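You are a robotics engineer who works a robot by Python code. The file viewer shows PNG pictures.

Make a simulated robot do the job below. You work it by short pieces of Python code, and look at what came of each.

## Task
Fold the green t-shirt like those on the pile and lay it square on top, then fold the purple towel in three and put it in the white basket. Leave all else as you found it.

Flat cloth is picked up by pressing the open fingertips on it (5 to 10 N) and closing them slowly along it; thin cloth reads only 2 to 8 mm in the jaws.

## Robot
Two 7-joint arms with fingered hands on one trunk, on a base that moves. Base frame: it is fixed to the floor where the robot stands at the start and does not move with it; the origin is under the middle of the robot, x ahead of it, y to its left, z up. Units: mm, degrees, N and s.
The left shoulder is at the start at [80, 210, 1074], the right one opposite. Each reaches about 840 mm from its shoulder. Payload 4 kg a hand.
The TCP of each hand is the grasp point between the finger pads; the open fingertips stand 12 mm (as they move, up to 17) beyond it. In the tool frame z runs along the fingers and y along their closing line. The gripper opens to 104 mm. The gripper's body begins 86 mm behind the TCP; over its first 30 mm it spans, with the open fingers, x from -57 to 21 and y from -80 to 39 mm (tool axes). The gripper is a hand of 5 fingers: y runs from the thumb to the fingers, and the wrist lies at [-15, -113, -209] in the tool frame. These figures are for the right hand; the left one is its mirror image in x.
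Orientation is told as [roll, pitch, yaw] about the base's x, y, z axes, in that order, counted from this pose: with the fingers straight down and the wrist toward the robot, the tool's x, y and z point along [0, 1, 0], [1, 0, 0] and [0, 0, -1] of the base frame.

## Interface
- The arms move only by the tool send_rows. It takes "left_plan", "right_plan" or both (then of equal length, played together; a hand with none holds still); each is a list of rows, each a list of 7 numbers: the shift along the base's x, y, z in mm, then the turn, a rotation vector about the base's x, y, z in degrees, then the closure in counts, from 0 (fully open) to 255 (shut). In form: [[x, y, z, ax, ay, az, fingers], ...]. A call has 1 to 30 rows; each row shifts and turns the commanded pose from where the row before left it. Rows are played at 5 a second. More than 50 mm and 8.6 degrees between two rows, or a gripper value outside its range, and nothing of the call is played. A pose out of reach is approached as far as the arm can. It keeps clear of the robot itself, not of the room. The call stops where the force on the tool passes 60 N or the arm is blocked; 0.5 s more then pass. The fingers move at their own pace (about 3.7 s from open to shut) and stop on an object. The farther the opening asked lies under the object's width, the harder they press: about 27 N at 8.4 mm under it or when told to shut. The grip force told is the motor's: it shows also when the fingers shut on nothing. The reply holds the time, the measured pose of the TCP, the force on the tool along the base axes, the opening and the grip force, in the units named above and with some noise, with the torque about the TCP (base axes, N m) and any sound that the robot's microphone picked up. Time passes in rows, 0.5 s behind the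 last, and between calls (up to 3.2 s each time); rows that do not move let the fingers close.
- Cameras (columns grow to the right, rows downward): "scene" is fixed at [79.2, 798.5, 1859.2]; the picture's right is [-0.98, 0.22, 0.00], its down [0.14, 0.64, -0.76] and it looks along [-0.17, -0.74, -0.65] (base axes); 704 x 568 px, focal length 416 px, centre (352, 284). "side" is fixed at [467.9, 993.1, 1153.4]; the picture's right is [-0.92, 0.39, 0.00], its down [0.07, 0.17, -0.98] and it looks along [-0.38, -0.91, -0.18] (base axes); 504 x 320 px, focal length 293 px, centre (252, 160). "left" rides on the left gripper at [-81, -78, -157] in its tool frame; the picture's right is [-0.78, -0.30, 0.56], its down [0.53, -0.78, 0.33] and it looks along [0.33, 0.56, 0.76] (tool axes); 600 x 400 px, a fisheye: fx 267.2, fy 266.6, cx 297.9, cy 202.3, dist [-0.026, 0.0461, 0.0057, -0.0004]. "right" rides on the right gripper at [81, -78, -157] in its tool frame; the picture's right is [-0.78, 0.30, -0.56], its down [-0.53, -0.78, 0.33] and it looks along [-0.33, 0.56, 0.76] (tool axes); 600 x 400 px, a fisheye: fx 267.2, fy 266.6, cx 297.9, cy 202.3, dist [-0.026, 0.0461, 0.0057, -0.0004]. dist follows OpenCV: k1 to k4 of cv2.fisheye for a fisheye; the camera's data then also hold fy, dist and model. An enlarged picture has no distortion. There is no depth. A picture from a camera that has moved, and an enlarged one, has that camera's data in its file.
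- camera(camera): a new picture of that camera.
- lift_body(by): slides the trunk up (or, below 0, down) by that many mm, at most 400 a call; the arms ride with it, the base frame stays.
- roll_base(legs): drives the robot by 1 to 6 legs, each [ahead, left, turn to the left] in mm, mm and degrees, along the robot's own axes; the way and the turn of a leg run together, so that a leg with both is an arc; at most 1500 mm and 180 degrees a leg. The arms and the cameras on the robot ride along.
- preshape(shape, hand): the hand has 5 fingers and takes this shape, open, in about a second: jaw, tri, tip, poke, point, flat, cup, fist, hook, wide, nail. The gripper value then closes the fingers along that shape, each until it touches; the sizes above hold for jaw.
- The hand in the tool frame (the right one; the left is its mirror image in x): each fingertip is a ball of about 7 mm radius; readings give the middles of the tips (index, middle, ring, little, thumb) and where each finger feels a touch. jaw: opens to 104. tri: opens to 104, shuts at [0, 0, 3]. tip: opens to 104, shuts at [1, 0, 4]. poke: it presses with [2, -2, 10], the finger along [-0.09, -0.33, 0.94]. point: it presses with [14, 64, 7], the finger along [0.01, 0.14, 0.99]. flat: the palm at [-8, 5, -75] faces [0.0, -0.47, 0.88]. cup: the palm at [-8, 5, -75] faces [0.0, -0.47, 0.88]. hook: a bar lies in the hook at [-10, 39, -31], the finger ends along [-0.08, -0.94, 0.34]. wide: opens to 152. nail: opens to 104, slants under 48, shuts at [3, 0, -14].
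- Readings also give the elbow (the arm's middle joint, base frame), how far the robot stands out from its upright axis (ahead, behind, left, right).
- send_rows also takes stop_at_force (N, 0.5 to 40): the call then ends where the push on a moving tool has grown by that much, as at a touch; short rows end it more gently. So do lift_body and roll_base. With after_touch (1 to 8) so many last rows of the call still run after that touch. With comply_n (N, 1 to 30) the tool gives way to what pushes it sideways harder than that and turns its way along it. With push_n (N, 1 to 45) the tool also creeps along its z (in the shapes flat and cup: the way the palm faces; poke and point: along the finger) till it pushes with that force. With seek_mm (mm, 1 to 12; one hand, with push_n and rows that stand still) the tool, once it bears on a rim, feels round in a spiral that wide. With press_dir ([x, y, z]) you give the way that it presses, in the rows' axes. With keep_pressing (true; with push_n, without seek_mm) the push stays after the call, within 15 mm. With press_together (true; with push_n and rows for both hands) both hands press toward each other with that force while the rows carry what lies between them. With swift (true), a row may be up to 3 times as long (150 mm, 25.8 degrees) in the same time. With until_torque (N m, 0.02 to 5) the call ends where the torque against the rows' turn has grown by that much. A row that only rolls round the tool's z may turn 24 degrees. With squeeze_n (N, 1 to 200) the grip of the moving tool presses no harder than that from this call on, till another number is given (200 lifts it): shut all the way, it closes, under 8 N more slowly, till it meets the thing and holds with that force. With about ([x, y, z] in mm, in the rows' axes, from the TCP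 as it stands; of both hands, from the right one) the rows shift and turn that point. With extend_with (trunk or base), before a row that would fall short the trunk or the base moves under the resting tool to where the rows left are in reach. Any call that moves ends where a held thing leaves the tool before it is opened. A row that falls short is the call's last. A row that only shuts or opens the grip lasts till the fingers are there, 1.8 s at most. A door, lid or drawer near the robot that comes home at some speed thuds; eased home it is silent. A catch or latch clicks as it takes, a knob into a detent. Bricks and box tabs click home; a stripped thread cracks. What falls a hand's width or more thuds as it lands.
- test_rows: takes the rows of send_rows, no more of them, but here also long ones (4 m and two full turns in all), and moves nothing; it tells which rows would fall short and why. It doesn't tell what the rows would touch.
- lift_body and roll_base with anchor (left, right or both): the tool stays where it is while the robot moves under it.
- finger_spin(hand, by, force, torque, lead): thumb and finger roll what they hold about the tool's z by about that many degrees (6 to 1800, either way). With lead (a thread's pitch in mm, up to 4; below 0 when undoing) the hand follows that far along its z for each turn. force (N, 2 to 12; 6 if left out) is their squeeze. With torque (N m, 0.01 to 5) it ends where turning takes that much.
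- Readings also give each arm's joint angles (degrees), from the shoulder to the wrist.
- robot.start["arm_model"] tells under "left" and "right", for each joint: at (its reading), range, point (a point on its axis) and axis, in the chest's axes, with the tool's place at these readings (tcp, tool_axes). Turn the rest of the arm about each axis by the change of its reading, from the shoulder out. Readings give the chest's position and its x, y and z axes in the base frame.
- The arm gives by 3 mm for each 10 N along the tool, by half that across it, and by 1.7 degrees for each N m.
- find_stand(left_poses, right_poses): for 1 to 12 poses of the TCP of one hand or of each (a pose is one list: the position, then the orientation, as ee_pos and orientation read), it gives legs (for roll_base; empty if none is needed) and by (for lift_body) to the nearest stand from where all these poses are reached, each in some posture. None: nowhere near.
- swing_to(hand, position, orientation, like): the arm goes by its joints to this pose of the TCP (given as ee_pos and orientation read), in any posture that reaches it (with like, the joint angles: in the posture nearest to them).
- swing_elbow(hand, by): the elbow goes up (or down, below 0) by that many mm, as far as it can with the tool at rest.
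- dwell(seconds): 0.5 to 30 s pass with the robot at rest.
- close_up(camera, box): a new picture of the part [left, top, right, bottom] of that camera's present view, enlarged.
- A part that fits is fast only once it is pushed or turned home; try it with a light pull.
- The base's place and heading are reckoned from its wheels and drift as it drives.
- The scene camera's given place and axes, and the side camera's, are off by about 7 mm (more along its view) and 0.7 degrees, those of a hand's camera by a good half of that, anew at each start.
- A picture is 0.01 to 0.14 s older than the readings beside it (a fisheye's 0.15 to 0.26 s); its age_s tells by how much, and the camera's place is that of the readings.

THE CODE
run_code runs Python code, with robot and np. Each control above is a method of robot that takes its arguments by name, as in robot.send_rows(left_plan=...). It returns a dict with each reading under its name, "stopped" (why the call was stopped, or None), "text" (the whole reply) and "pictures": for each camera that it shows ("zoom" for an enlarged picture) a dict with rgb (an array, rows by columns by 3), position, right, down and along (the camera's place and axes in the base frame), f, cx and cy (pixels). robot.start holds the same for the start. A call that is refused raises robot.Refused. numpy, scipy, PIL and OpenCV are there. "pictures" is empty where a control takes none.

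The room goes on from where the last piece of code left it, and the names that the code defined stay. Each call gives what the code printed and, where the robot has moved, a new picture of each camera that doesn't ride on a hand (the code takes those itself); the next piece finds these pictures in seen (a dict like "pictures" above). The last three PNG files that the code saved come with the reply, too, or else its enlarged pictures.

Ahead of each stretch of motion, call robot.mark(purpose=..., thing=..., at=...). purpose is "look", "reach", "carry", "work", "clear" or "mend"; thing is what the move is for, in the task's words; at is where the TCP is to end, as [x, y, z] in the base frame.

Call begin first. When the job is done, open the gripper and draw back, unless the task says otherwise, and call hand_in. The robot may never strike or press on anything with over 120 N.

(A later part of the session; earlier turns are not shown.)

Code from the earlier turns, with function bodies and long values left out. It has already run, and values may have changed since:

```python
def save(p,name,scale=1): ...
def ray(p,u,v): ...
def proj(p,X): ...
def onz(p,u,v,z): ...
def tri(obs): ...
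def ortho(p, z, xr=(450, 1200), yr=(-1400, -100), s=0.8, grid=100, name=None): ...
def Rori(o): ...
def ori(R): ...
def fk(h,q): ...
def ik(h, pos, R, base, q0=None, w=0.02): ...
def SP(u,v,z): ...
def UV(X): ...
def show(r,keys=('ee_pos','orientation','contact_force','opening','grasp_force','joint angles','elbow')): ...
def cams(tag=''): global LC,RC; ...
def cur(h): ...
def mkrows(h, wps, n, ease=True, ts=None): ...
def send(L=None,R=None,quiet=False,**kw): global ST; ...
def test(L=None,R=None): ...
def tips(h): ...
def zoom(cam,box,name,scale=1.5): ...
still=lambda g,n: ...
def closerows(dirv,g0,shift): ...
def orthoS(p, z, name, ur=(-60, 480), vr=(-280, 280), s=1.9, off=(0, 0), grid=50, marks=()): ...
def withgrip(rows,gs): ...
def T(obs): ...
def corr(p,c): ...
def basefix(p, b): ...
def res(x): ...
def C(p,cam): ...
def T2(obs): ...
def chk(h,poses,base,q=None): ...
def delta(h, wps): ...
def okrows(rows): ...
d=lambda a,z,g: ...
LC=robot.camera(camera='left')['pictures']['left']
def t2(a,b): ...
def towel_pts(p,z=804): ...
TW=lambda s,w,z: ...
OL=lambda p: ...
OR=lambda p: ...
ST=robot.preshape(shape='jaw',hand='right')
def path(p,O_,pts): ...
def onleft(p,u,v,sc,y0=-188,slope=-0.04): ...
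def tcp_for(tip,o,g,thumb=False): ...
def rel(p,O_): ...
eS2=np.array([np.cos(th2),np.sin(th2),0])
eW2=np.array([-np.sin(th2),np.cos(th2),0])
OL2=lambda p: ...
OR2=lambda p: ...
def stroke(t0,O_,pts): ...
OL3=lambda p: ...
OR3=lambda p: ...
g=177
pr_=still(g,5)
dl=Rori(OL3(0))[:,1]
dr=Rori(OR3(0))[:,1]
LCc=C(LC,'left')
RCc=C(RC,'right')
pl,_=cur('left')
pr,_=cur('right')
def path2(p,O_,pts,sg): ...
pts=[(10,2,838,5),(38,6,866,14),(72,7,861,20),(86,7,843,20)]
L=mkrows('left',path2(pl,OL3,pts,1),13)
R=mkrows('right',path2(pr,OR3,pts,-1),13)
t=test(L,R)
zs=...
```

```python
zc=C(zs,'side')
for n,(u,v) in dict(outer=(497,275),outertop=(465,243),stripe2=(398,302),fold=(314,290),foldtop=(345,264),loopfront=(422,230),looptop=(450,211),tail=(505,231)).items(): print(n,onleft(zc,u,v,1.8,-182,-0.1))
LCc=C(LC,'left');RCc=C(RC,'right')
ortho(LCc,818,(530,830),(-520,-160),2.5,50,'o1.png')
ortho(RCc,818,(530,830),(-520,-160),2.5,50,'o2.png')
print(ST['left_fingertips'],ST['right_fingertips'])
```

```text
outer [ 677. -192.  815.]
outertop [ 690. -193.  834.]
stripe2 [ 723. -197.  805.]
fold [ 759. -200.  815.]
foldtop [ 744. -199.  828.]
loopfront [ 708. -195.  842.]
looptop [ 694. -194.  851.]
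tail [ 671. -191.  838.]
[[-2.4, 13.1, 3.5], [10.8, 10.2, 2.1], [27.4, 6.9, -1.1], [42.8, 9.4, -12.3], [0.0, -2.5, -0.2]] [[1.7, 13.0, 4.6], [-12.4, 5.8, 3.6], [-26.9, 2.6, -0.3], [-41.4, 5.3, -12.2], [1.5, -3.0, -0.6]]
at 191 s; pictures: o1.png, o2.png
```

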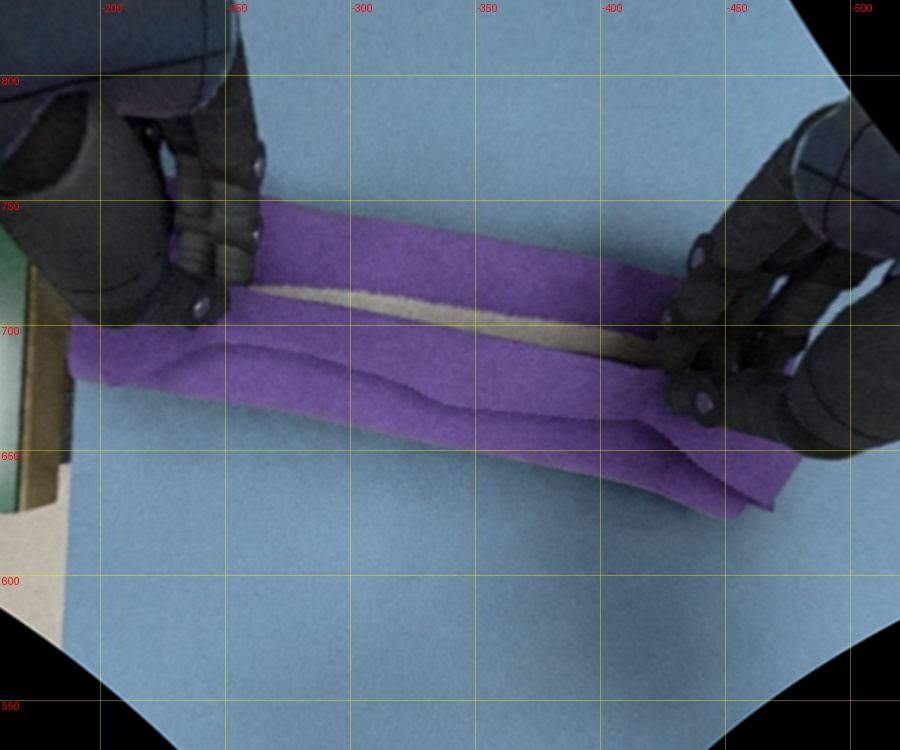

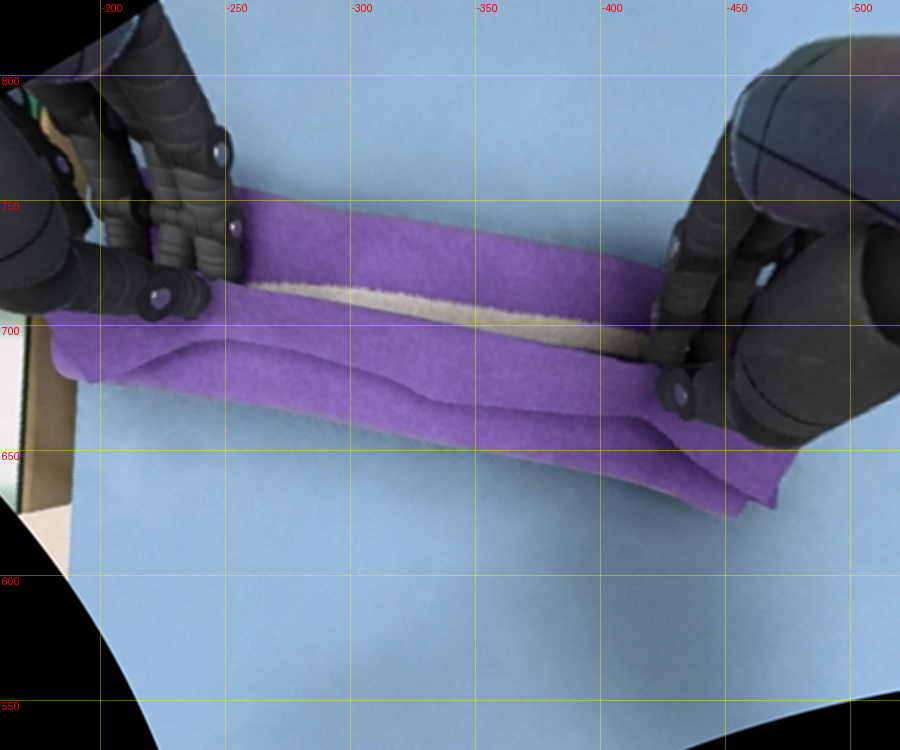

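```python
robot.mark(purpose='work',thing='purple towel',at=[745,-347,846])
tl=tips('left')[4];tr=tips('right')[4]
def tstroke(t0,O_,pts): return [(tcp_for(np.array([t0[0],t0[1],0.])+eS2*d+[0,0,z],O_(p),g_,True),O_(p),g_) for d,z,p,g_ in pts]
pts=[(-17,844,4,175),(-8,838,-5,150),(8,835,-8,150),(33,839,-8,150)]
L=mkrows('left',tstroke(tl,OL3,pts),16,ts=[0.42,0.58,0.75,1],ease=False)
R=mkrows('right',tstroke(tr,OR3,pts),16,ts=[0.42,0.58,0.75,1],ease=False)
gs=[228,218,208,198,188,178,168,158,150]+[150]*7
withgrip(L,gs);withgrip(R,gs)
print(okrows(L),okrows(R));t=test(L,R)
print(np.cumsum(np.array(L)[:,:3],0).round(1))
if 'every row' in t['text']:
    send(L,R);print(tips('left'),tips('right'));cams()
    zs=zoom('side',[10,160,94,244],'zs.png',1.8)
```

```text
(np.float64(6.7), np.float64(4.0)) (np.float64(6.7), np.float64(4.0))
TEST every row is in reach
left fingertips at the last pose, as now bent (base frame): [[774.0, -271.0, 844.0], [776.0, -256.0, 844.0], [777.0, -240.0, 844.0], [783.0, -224.0, 855.0], [761.0, -263.0, 846.0]]
right fingertips at the last pose, as now bent (base frame): [[745.0, -429.0, 843.0], [738.0, -443.0, 842.0], [734.0, -458.0, 843.0], [734.0, -474.0, 854.0], [729.0, -430.0, 845.0]]
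[[  0.1  -0.2   1.8]
 [  0.4  -0.6   3.2]
 [  0.9  -1.1   4.2]
 [  1.6  -1.7   5. ]
 [  2.5  -2.3   5.4]
 [  3.5  -3.    5.7]
 [  5.   -3.8   5.7]
 [  9.7  -4.8   5. ]
 [ 16.   -6.    4.1]
 [ 21.6  -7.    3.4]
 [ 27.3  -7.8   2.7]
 [ 33.1  -8.7   2.4]
 [ 39.1  -9.6   2.6]
 [ 45.2 -10.6   3.4]
 [ 51.4 -11.6   4.7]
 [ 57.8 -12.6   6.4]]
stopped: None t 195.1 base [204.9, -319.5, -4.0] chest [205.8, -318.1, 1199.8]
  left ee_pos=[763.0, -263.8, 845.8] orientation=[-5.0, -8.1, -17.0] contact_force=[-2.4, 0.5, -1.0] opening=40.9 grasp_force=0.1 joint angles=[32.9, 27.3, -56.5, 93.1, 16.4, -62.6, 16.6] elbow=[400.0, -37.0, 928.0]
  right ee_pos=[731.4, -431.4, 845.2] orientation=[4.6, -7.9, -1.2] contact_force=[1.1, -0.9, -0.5] opening=42.4 grasp_force=0.0 joint angles=[-13.5, 14.7, -3.7, 97.5, -6.5, -67.5, 16.2] elbow=[325.0, -525.0, 905.0]
[[ 788. -278.  846.]
 [ 793. -262.  845.]
 [ 799. -246.  848.]
 [ 804. -230.  858.]
 [ 736. -256.  838.]] [[ 760. -426.  846.]
 [ 760. -442.  845.]
 [ 759. -459.  847.]
 [ 760. -477.  858.]
 [ 704. -431.  838.]]
at 195 s; pictures: scene, side, l.png, r.png, zs.png
```

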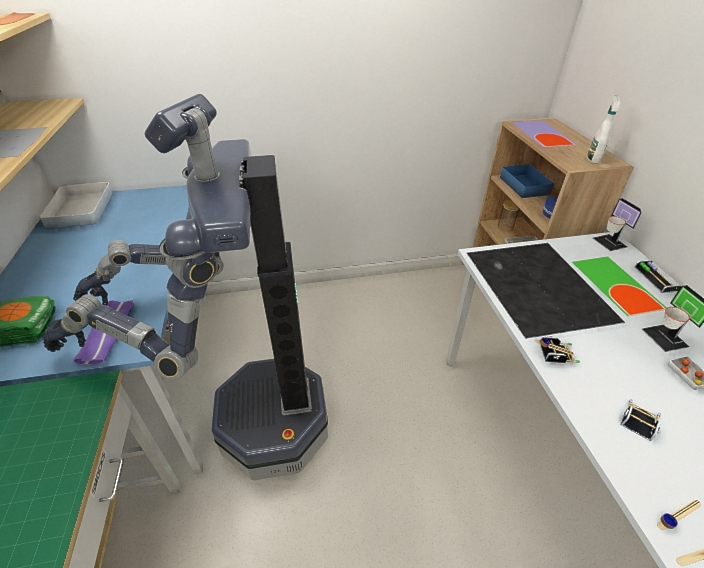

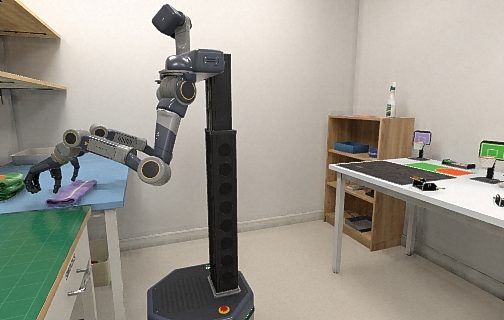

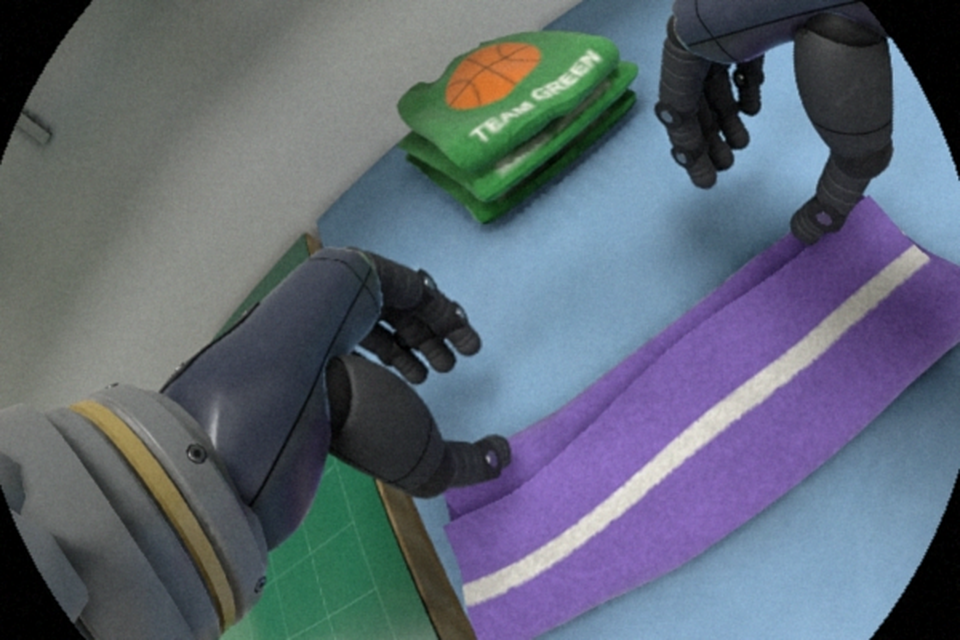

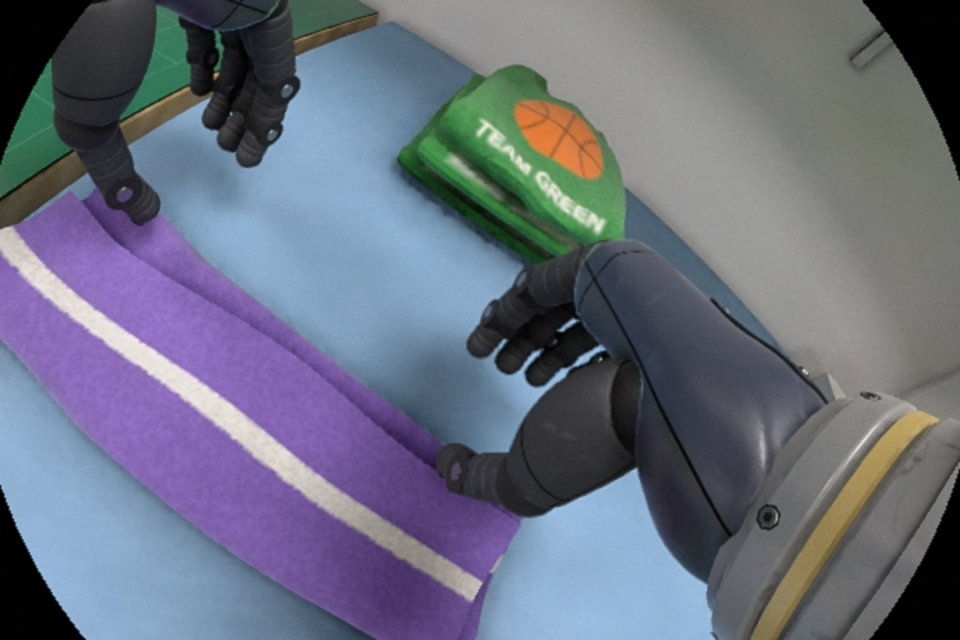

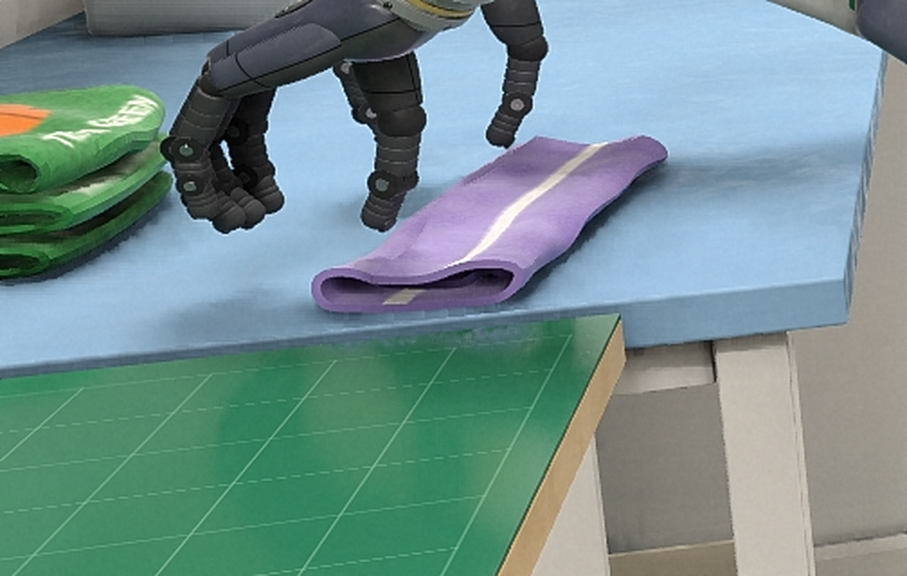

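```python
zc=C(zs,'side')
for n,(u,v) in dict(outer=(519,280),outertop=(490,262),stripe2=(398,302),fold=(311,290),foldtop=(335,267),edge=(368,275)).items(): print(n,onleft(zc,u,v,1.8,-182,-0.1))
LCc=C(LC,'left');RCc=C(RC,'right')
ortho(LCc,820,(560,860),(-520,-160),2.5,50,'o1.png')
ortho(RCc,820,(560,860),(-520,-160),2.5,50,'o2.png')
zs2=zoom('side',[40,180,90,230],'zs2.png',2.5)
```

```text
outer [ 667. -191.  811.]
outertop [ 679. -192.  822.]
stripe2 [ 723. -197.  805.]
fold [ 760. -200.  816.]
foldtop [ 748. -199.  827.]
edge [ 734. -198.  821.]
at 195 s; pictures: o1.png, o2.png, zs2.png
```

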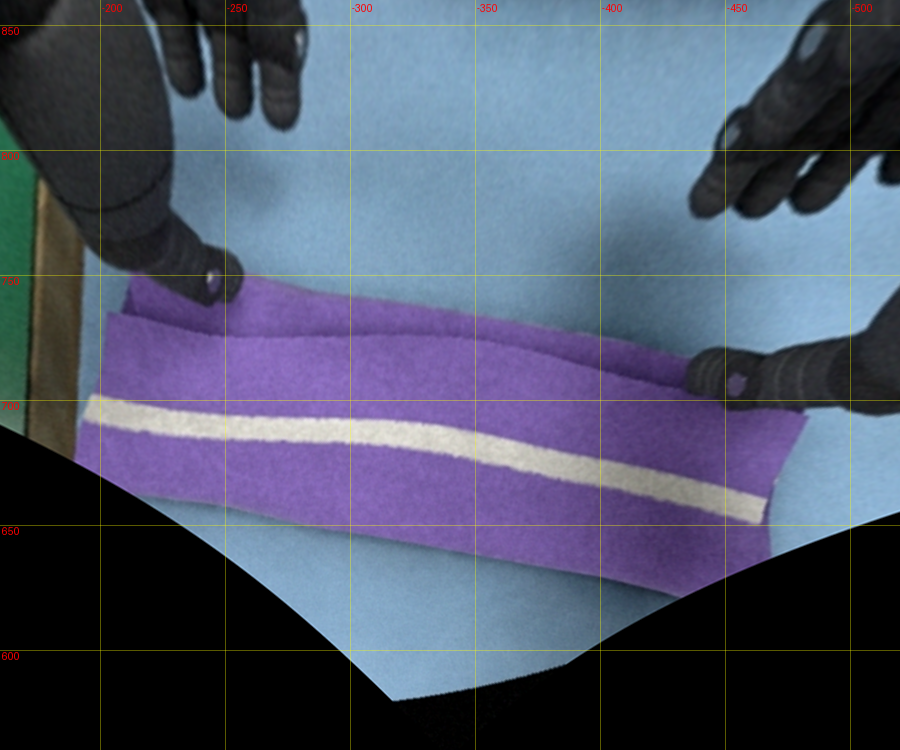

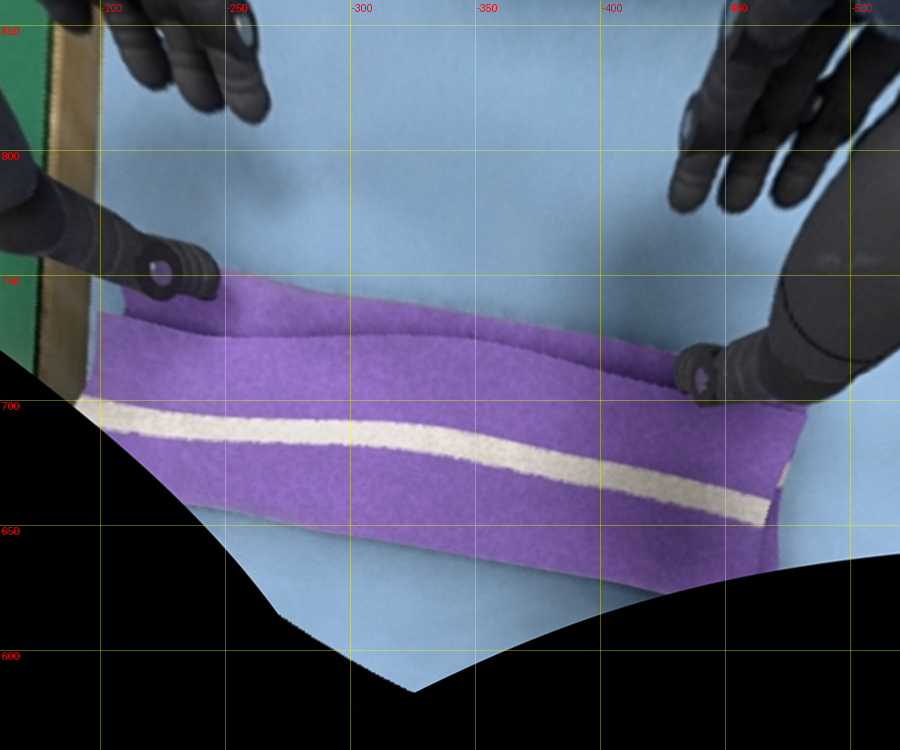

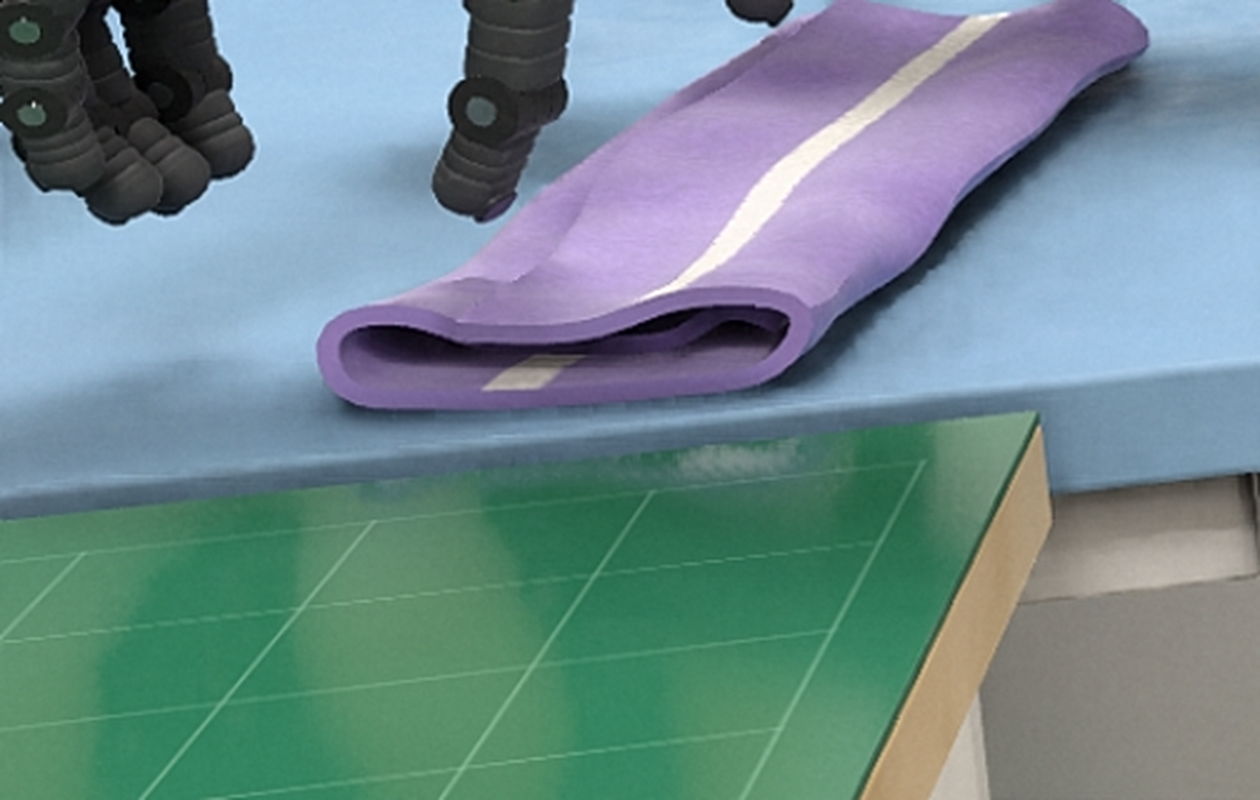

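```python
zb=zoom('scene',[20,150,140,270],'zb.png',1.6)
zb2=zoom('side',[0,125,70,195],'zb2.png',1.6)
zw=zoom('scene',[140,170,340,370],'zw.png',1.6)
print(zb['rgb'].shape,zb2['rgb'].shape,zw['rgb'].shape)
```

```text
(568, 704, 3) (320, 504, 3) (568, 704, 3)
at 195 s; pictures: zb.png, zb2.png, zw.png
```

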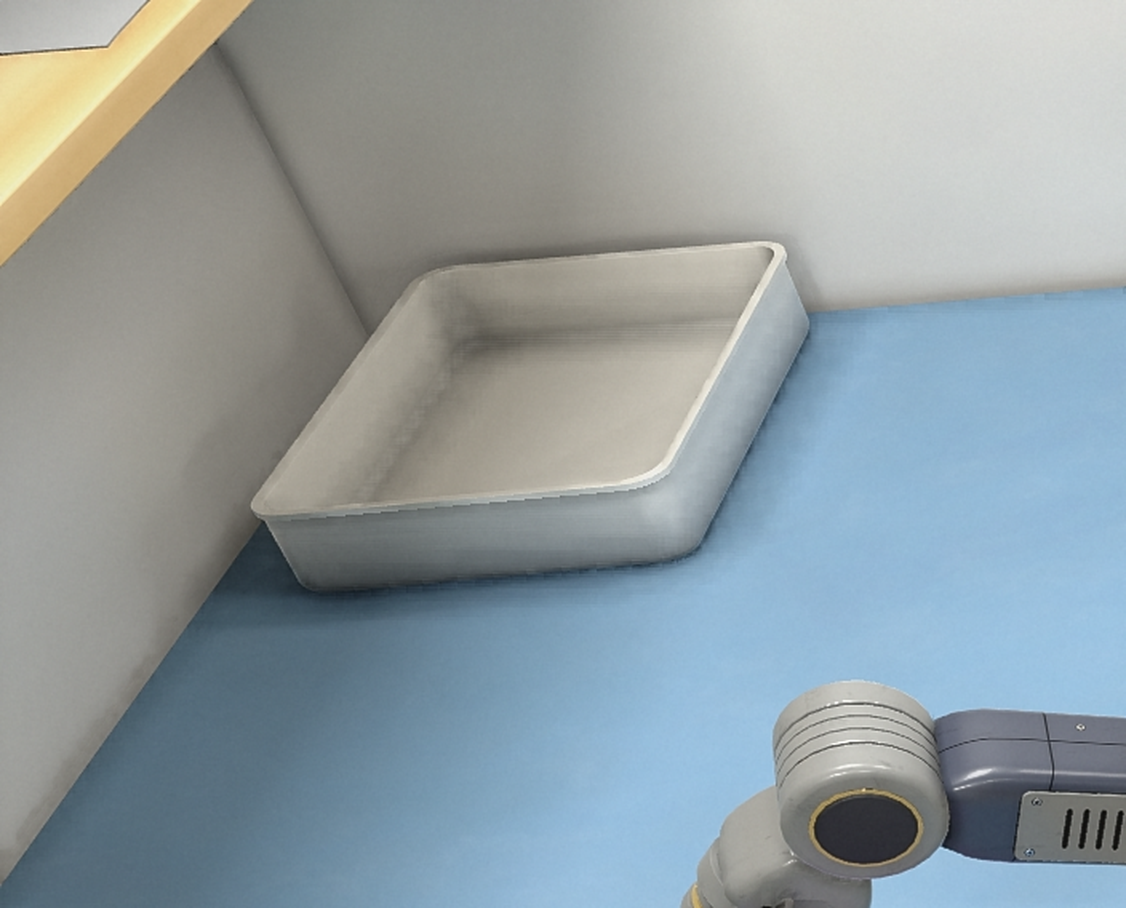

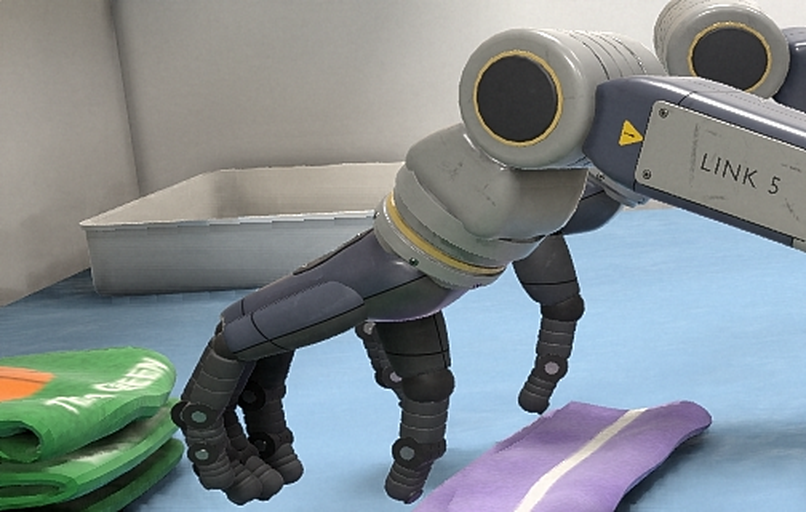

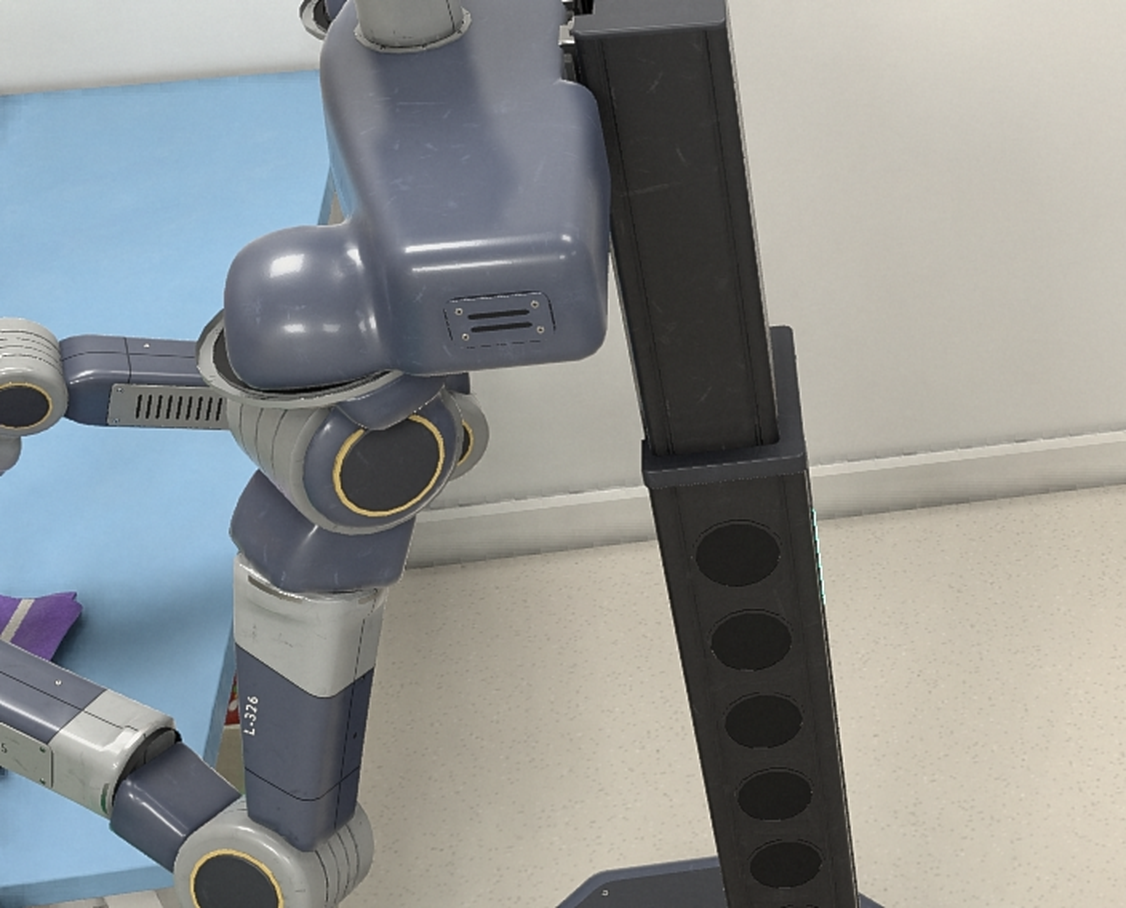

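```python
zbc=C(zb,'scene');zwc=C(zw,'scene');zb2c=C(zb2,'side')
f=lambda p,u,v,z:onz(p,u/1.6,v/1.6,z).round()
print('rim FL tri',T2([(zbc,252/1.6,505/1.6),(zb2c,80/1.6,222/1.6)]))
for z in (866,):
    for n,(u,v) in dict(L1=(290,516),L2=(630,483),N1=(680,455),N2=(782,258),R1=(760,241),R2=(450,267),F1=(412,282),F2=(256,495)).items(): print(n,f(zbc,u,v,z))
for n,(u,v) in dict(bL1=(330,591),bL2=(660,563),bN1=(706,540),bN2=(808,328),tableR1=(820,312),tableR2=(1120,288),back1=(2,885),back2=(260,522)).items(): print(n,f(zbc,u,v,801))
for n,(u,v) in dict(inR1=(500,340),inR2=(730,318),inF1=(445,375),inF2=(365,495)).items(): print(n,f(zbc,u,v,805))
for n,(u,v) in dict(w1=(420,568),w2=(650,541),w3=(830,519),w4=(1120,484)).items(): print(n,f(zwc,u,v,0))
print('table corner',f(zwc,318,70,801))
```

```text
rim FL tri ([1106.6, -1104.9, 863.3], [0.2, 0.2])
L1 [ 1077. -1081.   866.]
L2 [  888. -1074.   866.]
N1 [  866. -1103.   866.]
N2 [  857. -1366.   866.]
R1 [  877. -1396.   866.]
R2 [ 1073. -1405.   866.]
F1 [ 1092. -1387.   866.]
F2 [ 1105. -1112.   866.]
bL1 [ 1090. -1102.   801.]
bL2 [  899. -1090.   801.]
bN1 [  877. -1112.   801.]
bN2 [  869. -1392.   801.]
tableR1 [  865. -1415.   801.]
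tableR2 [  664. -1403.   801.]
back1 [1174. -822.  801.]
back2 [ 1158. -1201.   801.]
inR1 [ 1069. -1415.   805.]
inR2 [  922. -1412.   805.]
inF1 [ 1093. -1371.   805.]
inF2 [ 1099. -1213.   805.]
w1 [  554. -1406.     0.]
w2 [  221. -1388.     0.]
w3 [  -48. -1376.     0.]
w4 [ -495. -1355.    -0.]
table corner [  496. -1394.   801.]
at 195 s; pictures: none, as the robot has not moved
```

```python
def OLr(p,a): return [-11,p,a-12]
def ORr(p,a): return [3,p,a-2]
for base in [(295,-1050,-10,1199),(295,-1060,-18,1199),(295,-1060,-18,1130)]:
    print(base)
    seq=[(880,930,12),(965,900,10),(985,818,12),(1000,900,5)]
    chk('left',[((x+4,-1158,z),OLr(p,-2.5)) for x,z,p in seq],base)
    chk('right',[((x-4,-1320,z),ORr(p,-2.5)) for x,z,p in seq],base)
zbin=zoom('side',[70,235,150,315],'zbin.png',1.6)
```

```text
(295, -1050, -10, 1199)
   left [  884 -1158   930] [-11, 12, -14.5] err 0.0 [  3.  59. -43.  65.  32. -84.  38.] elbow [ 658. -873. 1033.] wrist [  831. -1088.  1152.]
   left [  969 -1158   900] [-11, 10, -14.5] err 0.0 [ -3.  67. -41.  37.  36. -68.  26.] elbow [ 676. -902. 1070.] wrist [  909. -1086.  1119.]
   left [  989 -1158   818] [-11, 12, -14.5] err 0.7 [-12.  72. -36.   5.  41. -50.  13.] elbow [ 673. -951. 1093.] wrist [  935. -1088.  1040.]
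   left [ 1004 -1158   900] [-11, 5, -14.5] err 0.0 [ -5.  70. -39.  29.  35. -59.  22.] elbow [ 679. -912. 1081.] wrist [  925. -1081.  1112.]
   right [  876 -1320   930] [3, 12, -4.5] err 0.0 [ -2.  51.   1.  67.   4. -94.  -2.] elbow [  555. -1300.   997.] wrist [  806. -1341.  1157.]
   right [  961 -1320   900] [3, 10, -4.5] err 0.0 [ -3.  64.   1.  36.   3. -74.  -2.] elbow [  595. -1301.  1051.] wrist [  884. -1340.  1125.]
   right [  981 -1320   818] [3, 12, -4.5] err 2.4 [ -3.  72.   1.   5.   4. -52.  -3.] elbow [  613. -1303.  1091.] wrist [  909. -1340.  1045.]
   right [  996 -1320   900] [3, 5, -4.5] err 0.0 [ -3.  68.   1.  27.   4. -63.  -2.] elbow [  605. -1301.  1070.] wrist [  899. -1338.  1117.]
(295, -1060, -18, 1199)
   left [  884 -1158   930] [-11, 12, -14.5] err 0.0 [ 15.  54. -43.  76.  30. -89.  38.] elbow [ 668. -880. 1009.] wrist [  831. -1088.  1152.]
   left [  969 -1158   900] [-11, 10, -14.5] err 0.0 [ 12.  60. -41.  52.  33. -74.  28.] elbow [ 688. -898. 1038.] wrist [  909. -1086.  1119.]
   left [  989 -1158   818] [-11, 12, -14.5] err 0.0 [  6.  61. -40.  32.  35. -60.  21.] elbow [ 686. -921. 1039.] wrist [  936. -1088.  1040.]
   left [ 1004 -1158   900] [-11, 5, -14.5] err 0.0 [ 11.  62. -40.  46.  32. -66.  25.] elbow [ 692. -903. 1046.] wrist [  925. -1081.  1112.]
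   right [  876 -1320   930] [3, 12, -4.5] err 0.0 [-11.  56.  -1.  57.   4. -89.   0.] elbow [  542. -1313.  1017.] wrist [  806. -1341.  1157.]
   right [  961 -1320   900] [3, 10, -4.5] err 0.0 [-12.  74.  -1.  18.   4. -65.  -0.] elbow [  586. -1312.  1096.] wrist [  884. -1340.  1125.]
   right [  981 -1320   818] [3, 12, -4.5] err 25.5 [-12.  73.  -2.   5.   6. -50.  -1.] elbow [  584. -1310.  1091.] wrist [  880. -1337.  1047.]
   right [  996 -1320   900] [3, 5, -4.5] err 4.3 [-13.  79.  -2.   5.   6. -52.  -1.] elbow [  595. -1311.  1126.] wrist [  894. -1338.  1117.]
(295, -1060, -18, 1130)
   left [  884 -1158   930] [-11, 12, -14.5] err 0.0 [ 14.  62. -39.  76.  34. -98.  39.] elbow [ 692. -889.  974.] wrist [  831. -1088.  1152.]
   left [  969 -1158   900] [-11, 10, -14.5] err 0.0 [ 11.  67. -38.  54.  35. -82.  29.] elbow [ 704. -902.  998.] wrist [  909. -1086.  1119.]
   left [  989 -1158   818] [-11, 12, -14.5] err 0.0 [  8.  64. -39.  40.  35. -70.  24.] elbow [ 696. -914.  986.] wrist [  936. -1088.  1040.]
   left [ 1004 -1158   900] [-11, 5, -14.5] err 0.0 [ 11.  68. -38.  49.  34. -74.  26.] elbow [ 707. -905. 1004.] wrist [  925. -1081.  1112.]
   right [  876 -1320   930] [3, 12, -4.5] err 0.0 [-11.  64.  -1.  58.   4. -97.   1.] elbow [  564. -1315.   982.] wrist [  806. -1341.  1157.]
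   right [  961 -1320   900] [3, 10, -4.5] err 0.0 [-12.  79.  -1.  22.   4. -73.   0.] elbow [  593. -1312.  1052.] wrist [  884. -1340.  1125.]
   right [  981 -1320   818] [3, 12, -4.5] err 14.3 [-12.  79.  -1.   5.   5. -58.  -1.] elbow [  594. -1311.  1055.] wrist [  894. -1338.  1045.]
   right [  996 -1320   900] [3, 5, -4.5] err 0.0 [-13.  86.  -1.   5.   5. -59.  -1.] elbow [  601. -1311.  1090.] wrist [  899. -1338.  1117.]
at 195 s; pictures: zbin.png
```

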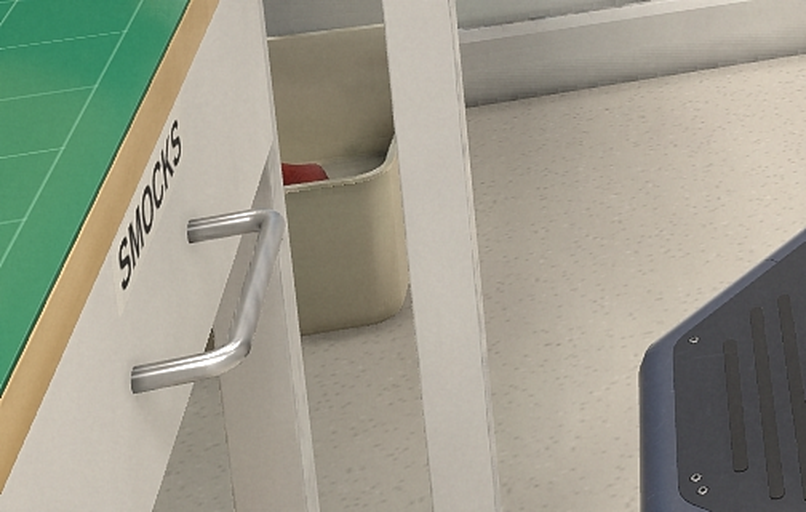

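```python
zbn=C(zbin,'side')
for n,(u,v) in dict(a=(305,335),b=(380,323),c=(402,308),d=(408,290),skirt=(600,83)).items(): print(n,f(zbn,u,v,0))
zbs=zoom('scene',[160,290,230,360],'zbs.png',1.4)
for base in [(320,-1050,-8,1130),(320,-1050,-8,1160)]:
    print(base)
    seq=[(880,930,10),(950,900,8),(970,818,8),(985,900,0)]
    chk('left',[((x+4,-1158,z),OLr(p,-2.5)) for x,z,p in seq],base)
    chk('right',[((x-4,-1320,z),ORr(p,-2.5)) for x,z,p in seq],base)
```

```text
a [ 743. -970.    0.]
b [ 675. -962.    0.]
c [ 656. -981.    0.]
d [  652. -1014.     0.]
skirt [  445. -1412.     0.]
(320, -1050, -8, 1130)
   left [  884 -1158   930] [-11, 10, -14.5] err 0.0 [  0.  64. -42.  72.  34. -93.  42.] elbow [ 689. -873.  985.] wrist [  824. -1086.  1149.]
   left [  954 -1158   900] [-11, 8, -14.5] err 0.0 [ -1.  67. -41.  54.  34. -80.  33.] elbow [ 696. -883. 1000.] wrist [  886. -1084.  1116.]
   left [  974 -1158   818] [-11, 8, -14.5] err 0.0 [ -3.  63. -42.  44.  33. -67.  29.] elbow [ 684. -889.  980.] wrist [  906. -1084.  1034.]
   left [  989 -1158   900] [-11, 0, -14.5] err 0.0 [ -1.  66. -42.  53.  31. -71.  32.] elbow [ 694. -878.  996.] wrist [  893. -1077.  1103.]
   right [  876 -1320   930] [3, 10, -4.5] err 0.0 [   1.   54.    2.   79.    4. -106.   -2.] elbow [  595. -1301.   937.] wrist [  799. -1340.  1155.]
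   right [  946 -1320   900] [3, 8, -4.5] err 0.0 [ -0.  59.   1.  60.   3. -90.  -2.] elbow [  612. -1300.   958.] wrist [  861. -1339.  1122.]
   right [  966 -1320   818] [3, 8, -4.5] err 0.0 [ -1.  55.   1.  50.   3. -76.  -3.] elbow [  600. -1297.   942.] wrist [  881. -1339.  1040.]
   right [  981 -1320   900] [3, 0, -4.5] err 0.0 [ -1.  58.   1.  59.   4. -80.  -2.] elbow [  610. -1298.   955.] wrist [  866. -1337.  1108.]
(320, -1050, -8, 1160)
   left [  884 -1158   930] [-11, 10, -14.5] err 0.0 [  1.  60. -43.  72.  32. -90.  41.] elbow [ 680. -868. 1000.] wrist [  824. -1086.  1149.]
   left [  954 -1158   900] [-11, 8, -14.5] err 0.0 [ -1.  64. -42.  54.  33. -76.  33.] elbow [ 689. -880. 1016.] wrist [  886. -1084.  1116.]
   left [  974 -1158   818] [-11, 8, -14.5] err 0.0 [ -4.  61. -43.  41.  33. -63.  29.] elbow [ 679. -890. 1001.] wrist [  906. -1084.  1034.]
   left [  989 -1158   900] [-11, 0, -14.5] err 0.0 [ -0.  63. -43.  52.  30. -67.  32.] elbow [ 687. -876. 1013.] wrist [  893. -1077.  1103.]
   right [  876 -1320   930] [3, 10, -4.5] err 0.0 [   1.   50.    2.   79.    4. -102.   -2.] elbow [  581. -1299.   951.] wrist [  799. -1340.  1155.]
   right [  946 -1320   900] [3, 8, -4.5] err 0.0 [ -0.  55.   1.  60.   3. -87.  -2.] elbow [  602. -1298.   974.] wrist [  861. -1339.  1122.]
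   right [  966 -1320   818] [3, 8, -4.5] err 0.0 [ -1.  53.   1.  48.   4. -72.  -3.] elbow [  593. -1296.   964.] wrist [  881. -1339.  1040.]
   right [  981 -1320   900] [3, 0, -4.5] err 0.0 [ -1.  55.   1.  58.   4. -76.  -3.] elbow [  601. -1297.   972.] wrist [  866. -1337.  1108.]
at 195 s; pictures: zbs.png
```

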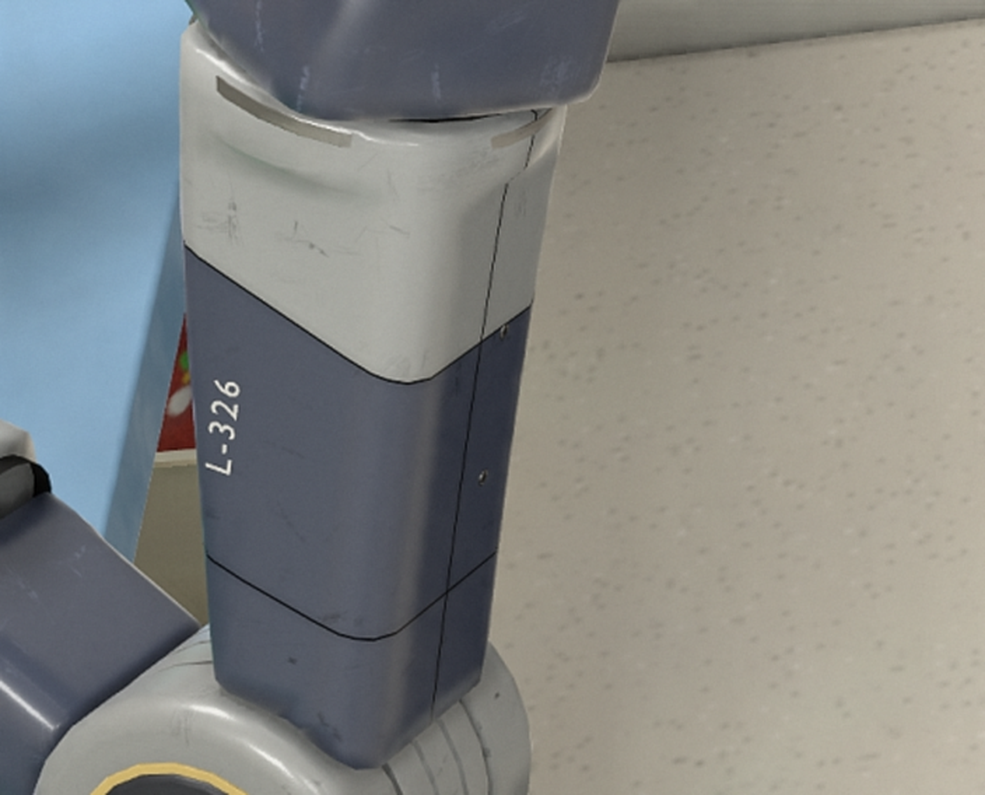

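```python
A=-9.7
thA=np.radians(A);eA=np.array([np.cos(thA),np.sin(thA),0])
g=151
oL=OLr(10,A);oR=ORr(10,A)
PL=tcp_for((703,-257,819.5),oL,g,True);PR=tcp_for((674.5,-418,819.5),oR,g,True);print(PL,PR)
robot.mark(purpose='reach',thing='purple towel',at=[float(x) for x in (PL+PR)/2])
L=mkrows('left',[(PL+[7,-1,23],OLr(5,A),g),(PL,oL,g)],9,ts=[0.55,1])
R=mkrows('right',[(PR+[7,-1,23],ORr(5,A),g),(PR,oR,g)],9,ts=[0.55,1])
print(okrows(L),okrows(R));t=test(L,R)
```

```text
[ 730.06941442 -267.05345954  817.89843457] [ 702.74147944 -424.03559171  817.95703873]
(np.float64(6.9), np.float64(3.7)) (np.float64(6.9), np.float64(4.2))
TEST every row is in reach
left fingertips at the last pose, as now bent (base frame): [[752.0, -283.0, 810.0], [758.0, -267.0, 807.0], [765.0, -252.0, 807.0], [775.0, -237.0, 816.0], [702.0, -257.0, 820.0]]
right fingertips at the last pose, as now bent (base frame): [[731.0, -423.0, 809.0], [728.0, -440.0, 808.0], [725.0, -457.0, 811.0], [726.0, -473.0, 822.0], [675.0, -418.0, 820.0]]
at 195 s; pictures: scene, side
```

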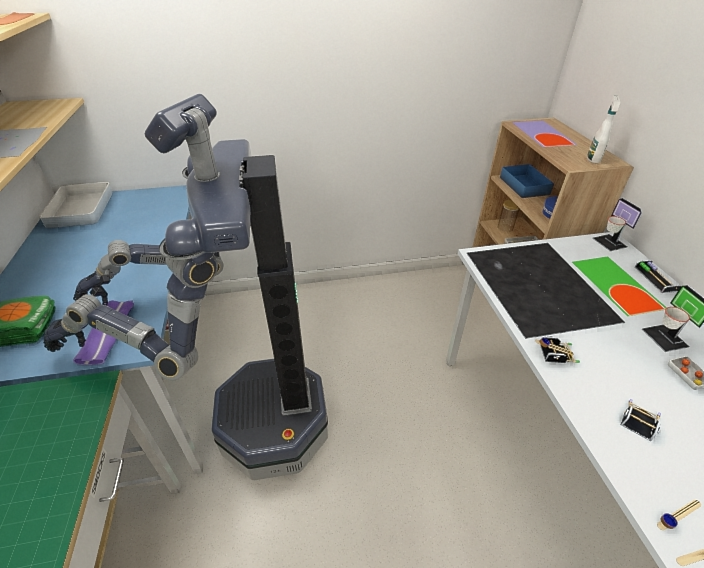

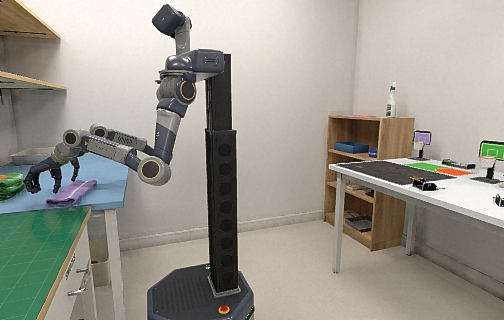

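```python
oL=OLr(8.5,A);oR=ORr(9.5,A)
PL=tcp_for((703,-257,820.3),oL,g,True);PR=tcp_for((674,-418,820),oR,g,True)
L=mkrows('left',[(PL+[7,-1,23],OLr(5,A),g),(PL,oL,g)],9,ts=[0.55,1])
R=mkrows('right',[(PR+[7,-1,23],ORr(5,A),g),(PR,oR,g)],9,ts=[0.55,1])
send(L,R);print(tips('left'),tips('right'));cams()
zs=zoom('side',[30,170,94,234],'zs.png',1.8)
```

```text
stopped: None t 197.2 base [204.9, -319.5, -4.0] chest [206.0, -318.1, 1199.8]
  left ee_pos=[729.8, -266.4, 819.0] orientation=[-11.2, 8.6, -21.4] contact_force=[1.4, 0.3, 1.1] opening=41.1 grasp_force=0.0 joint angles=[30.2, 34.1, -55.1, 85.2, 32.6, -74.5, 14.2] elbow=[432.0, -29.0, 945.0]
  right ee_pos=[702.4, -423.7, 818.8] orientation=[2.8, 9.5, -11.8] contact_force=[2.9, -0.6, 1.7] opening=42.4 grasp_force=0.0 joint angles=[-17.4, 21.8, -3.2, 90.0, -9.7, -86.2, 28.2] elbow=[360.0, -512.0, 914.0]
[[ 753. -282.  812.]
 [ 758. -267.  809.]
 [ 766. -251.  810.]
 [ 775. -236.  818.]
 [ 703. -256.  820.]] [[ 731. -423.  810.]
 [ 727. -439.  810.]
 [ 724. -456.  813.]
 [ 725. -474.  823.]
 [ 674. -418.  821.]]
at 197 s; pictures: scene, side, l.png, r.png, zs.png
```

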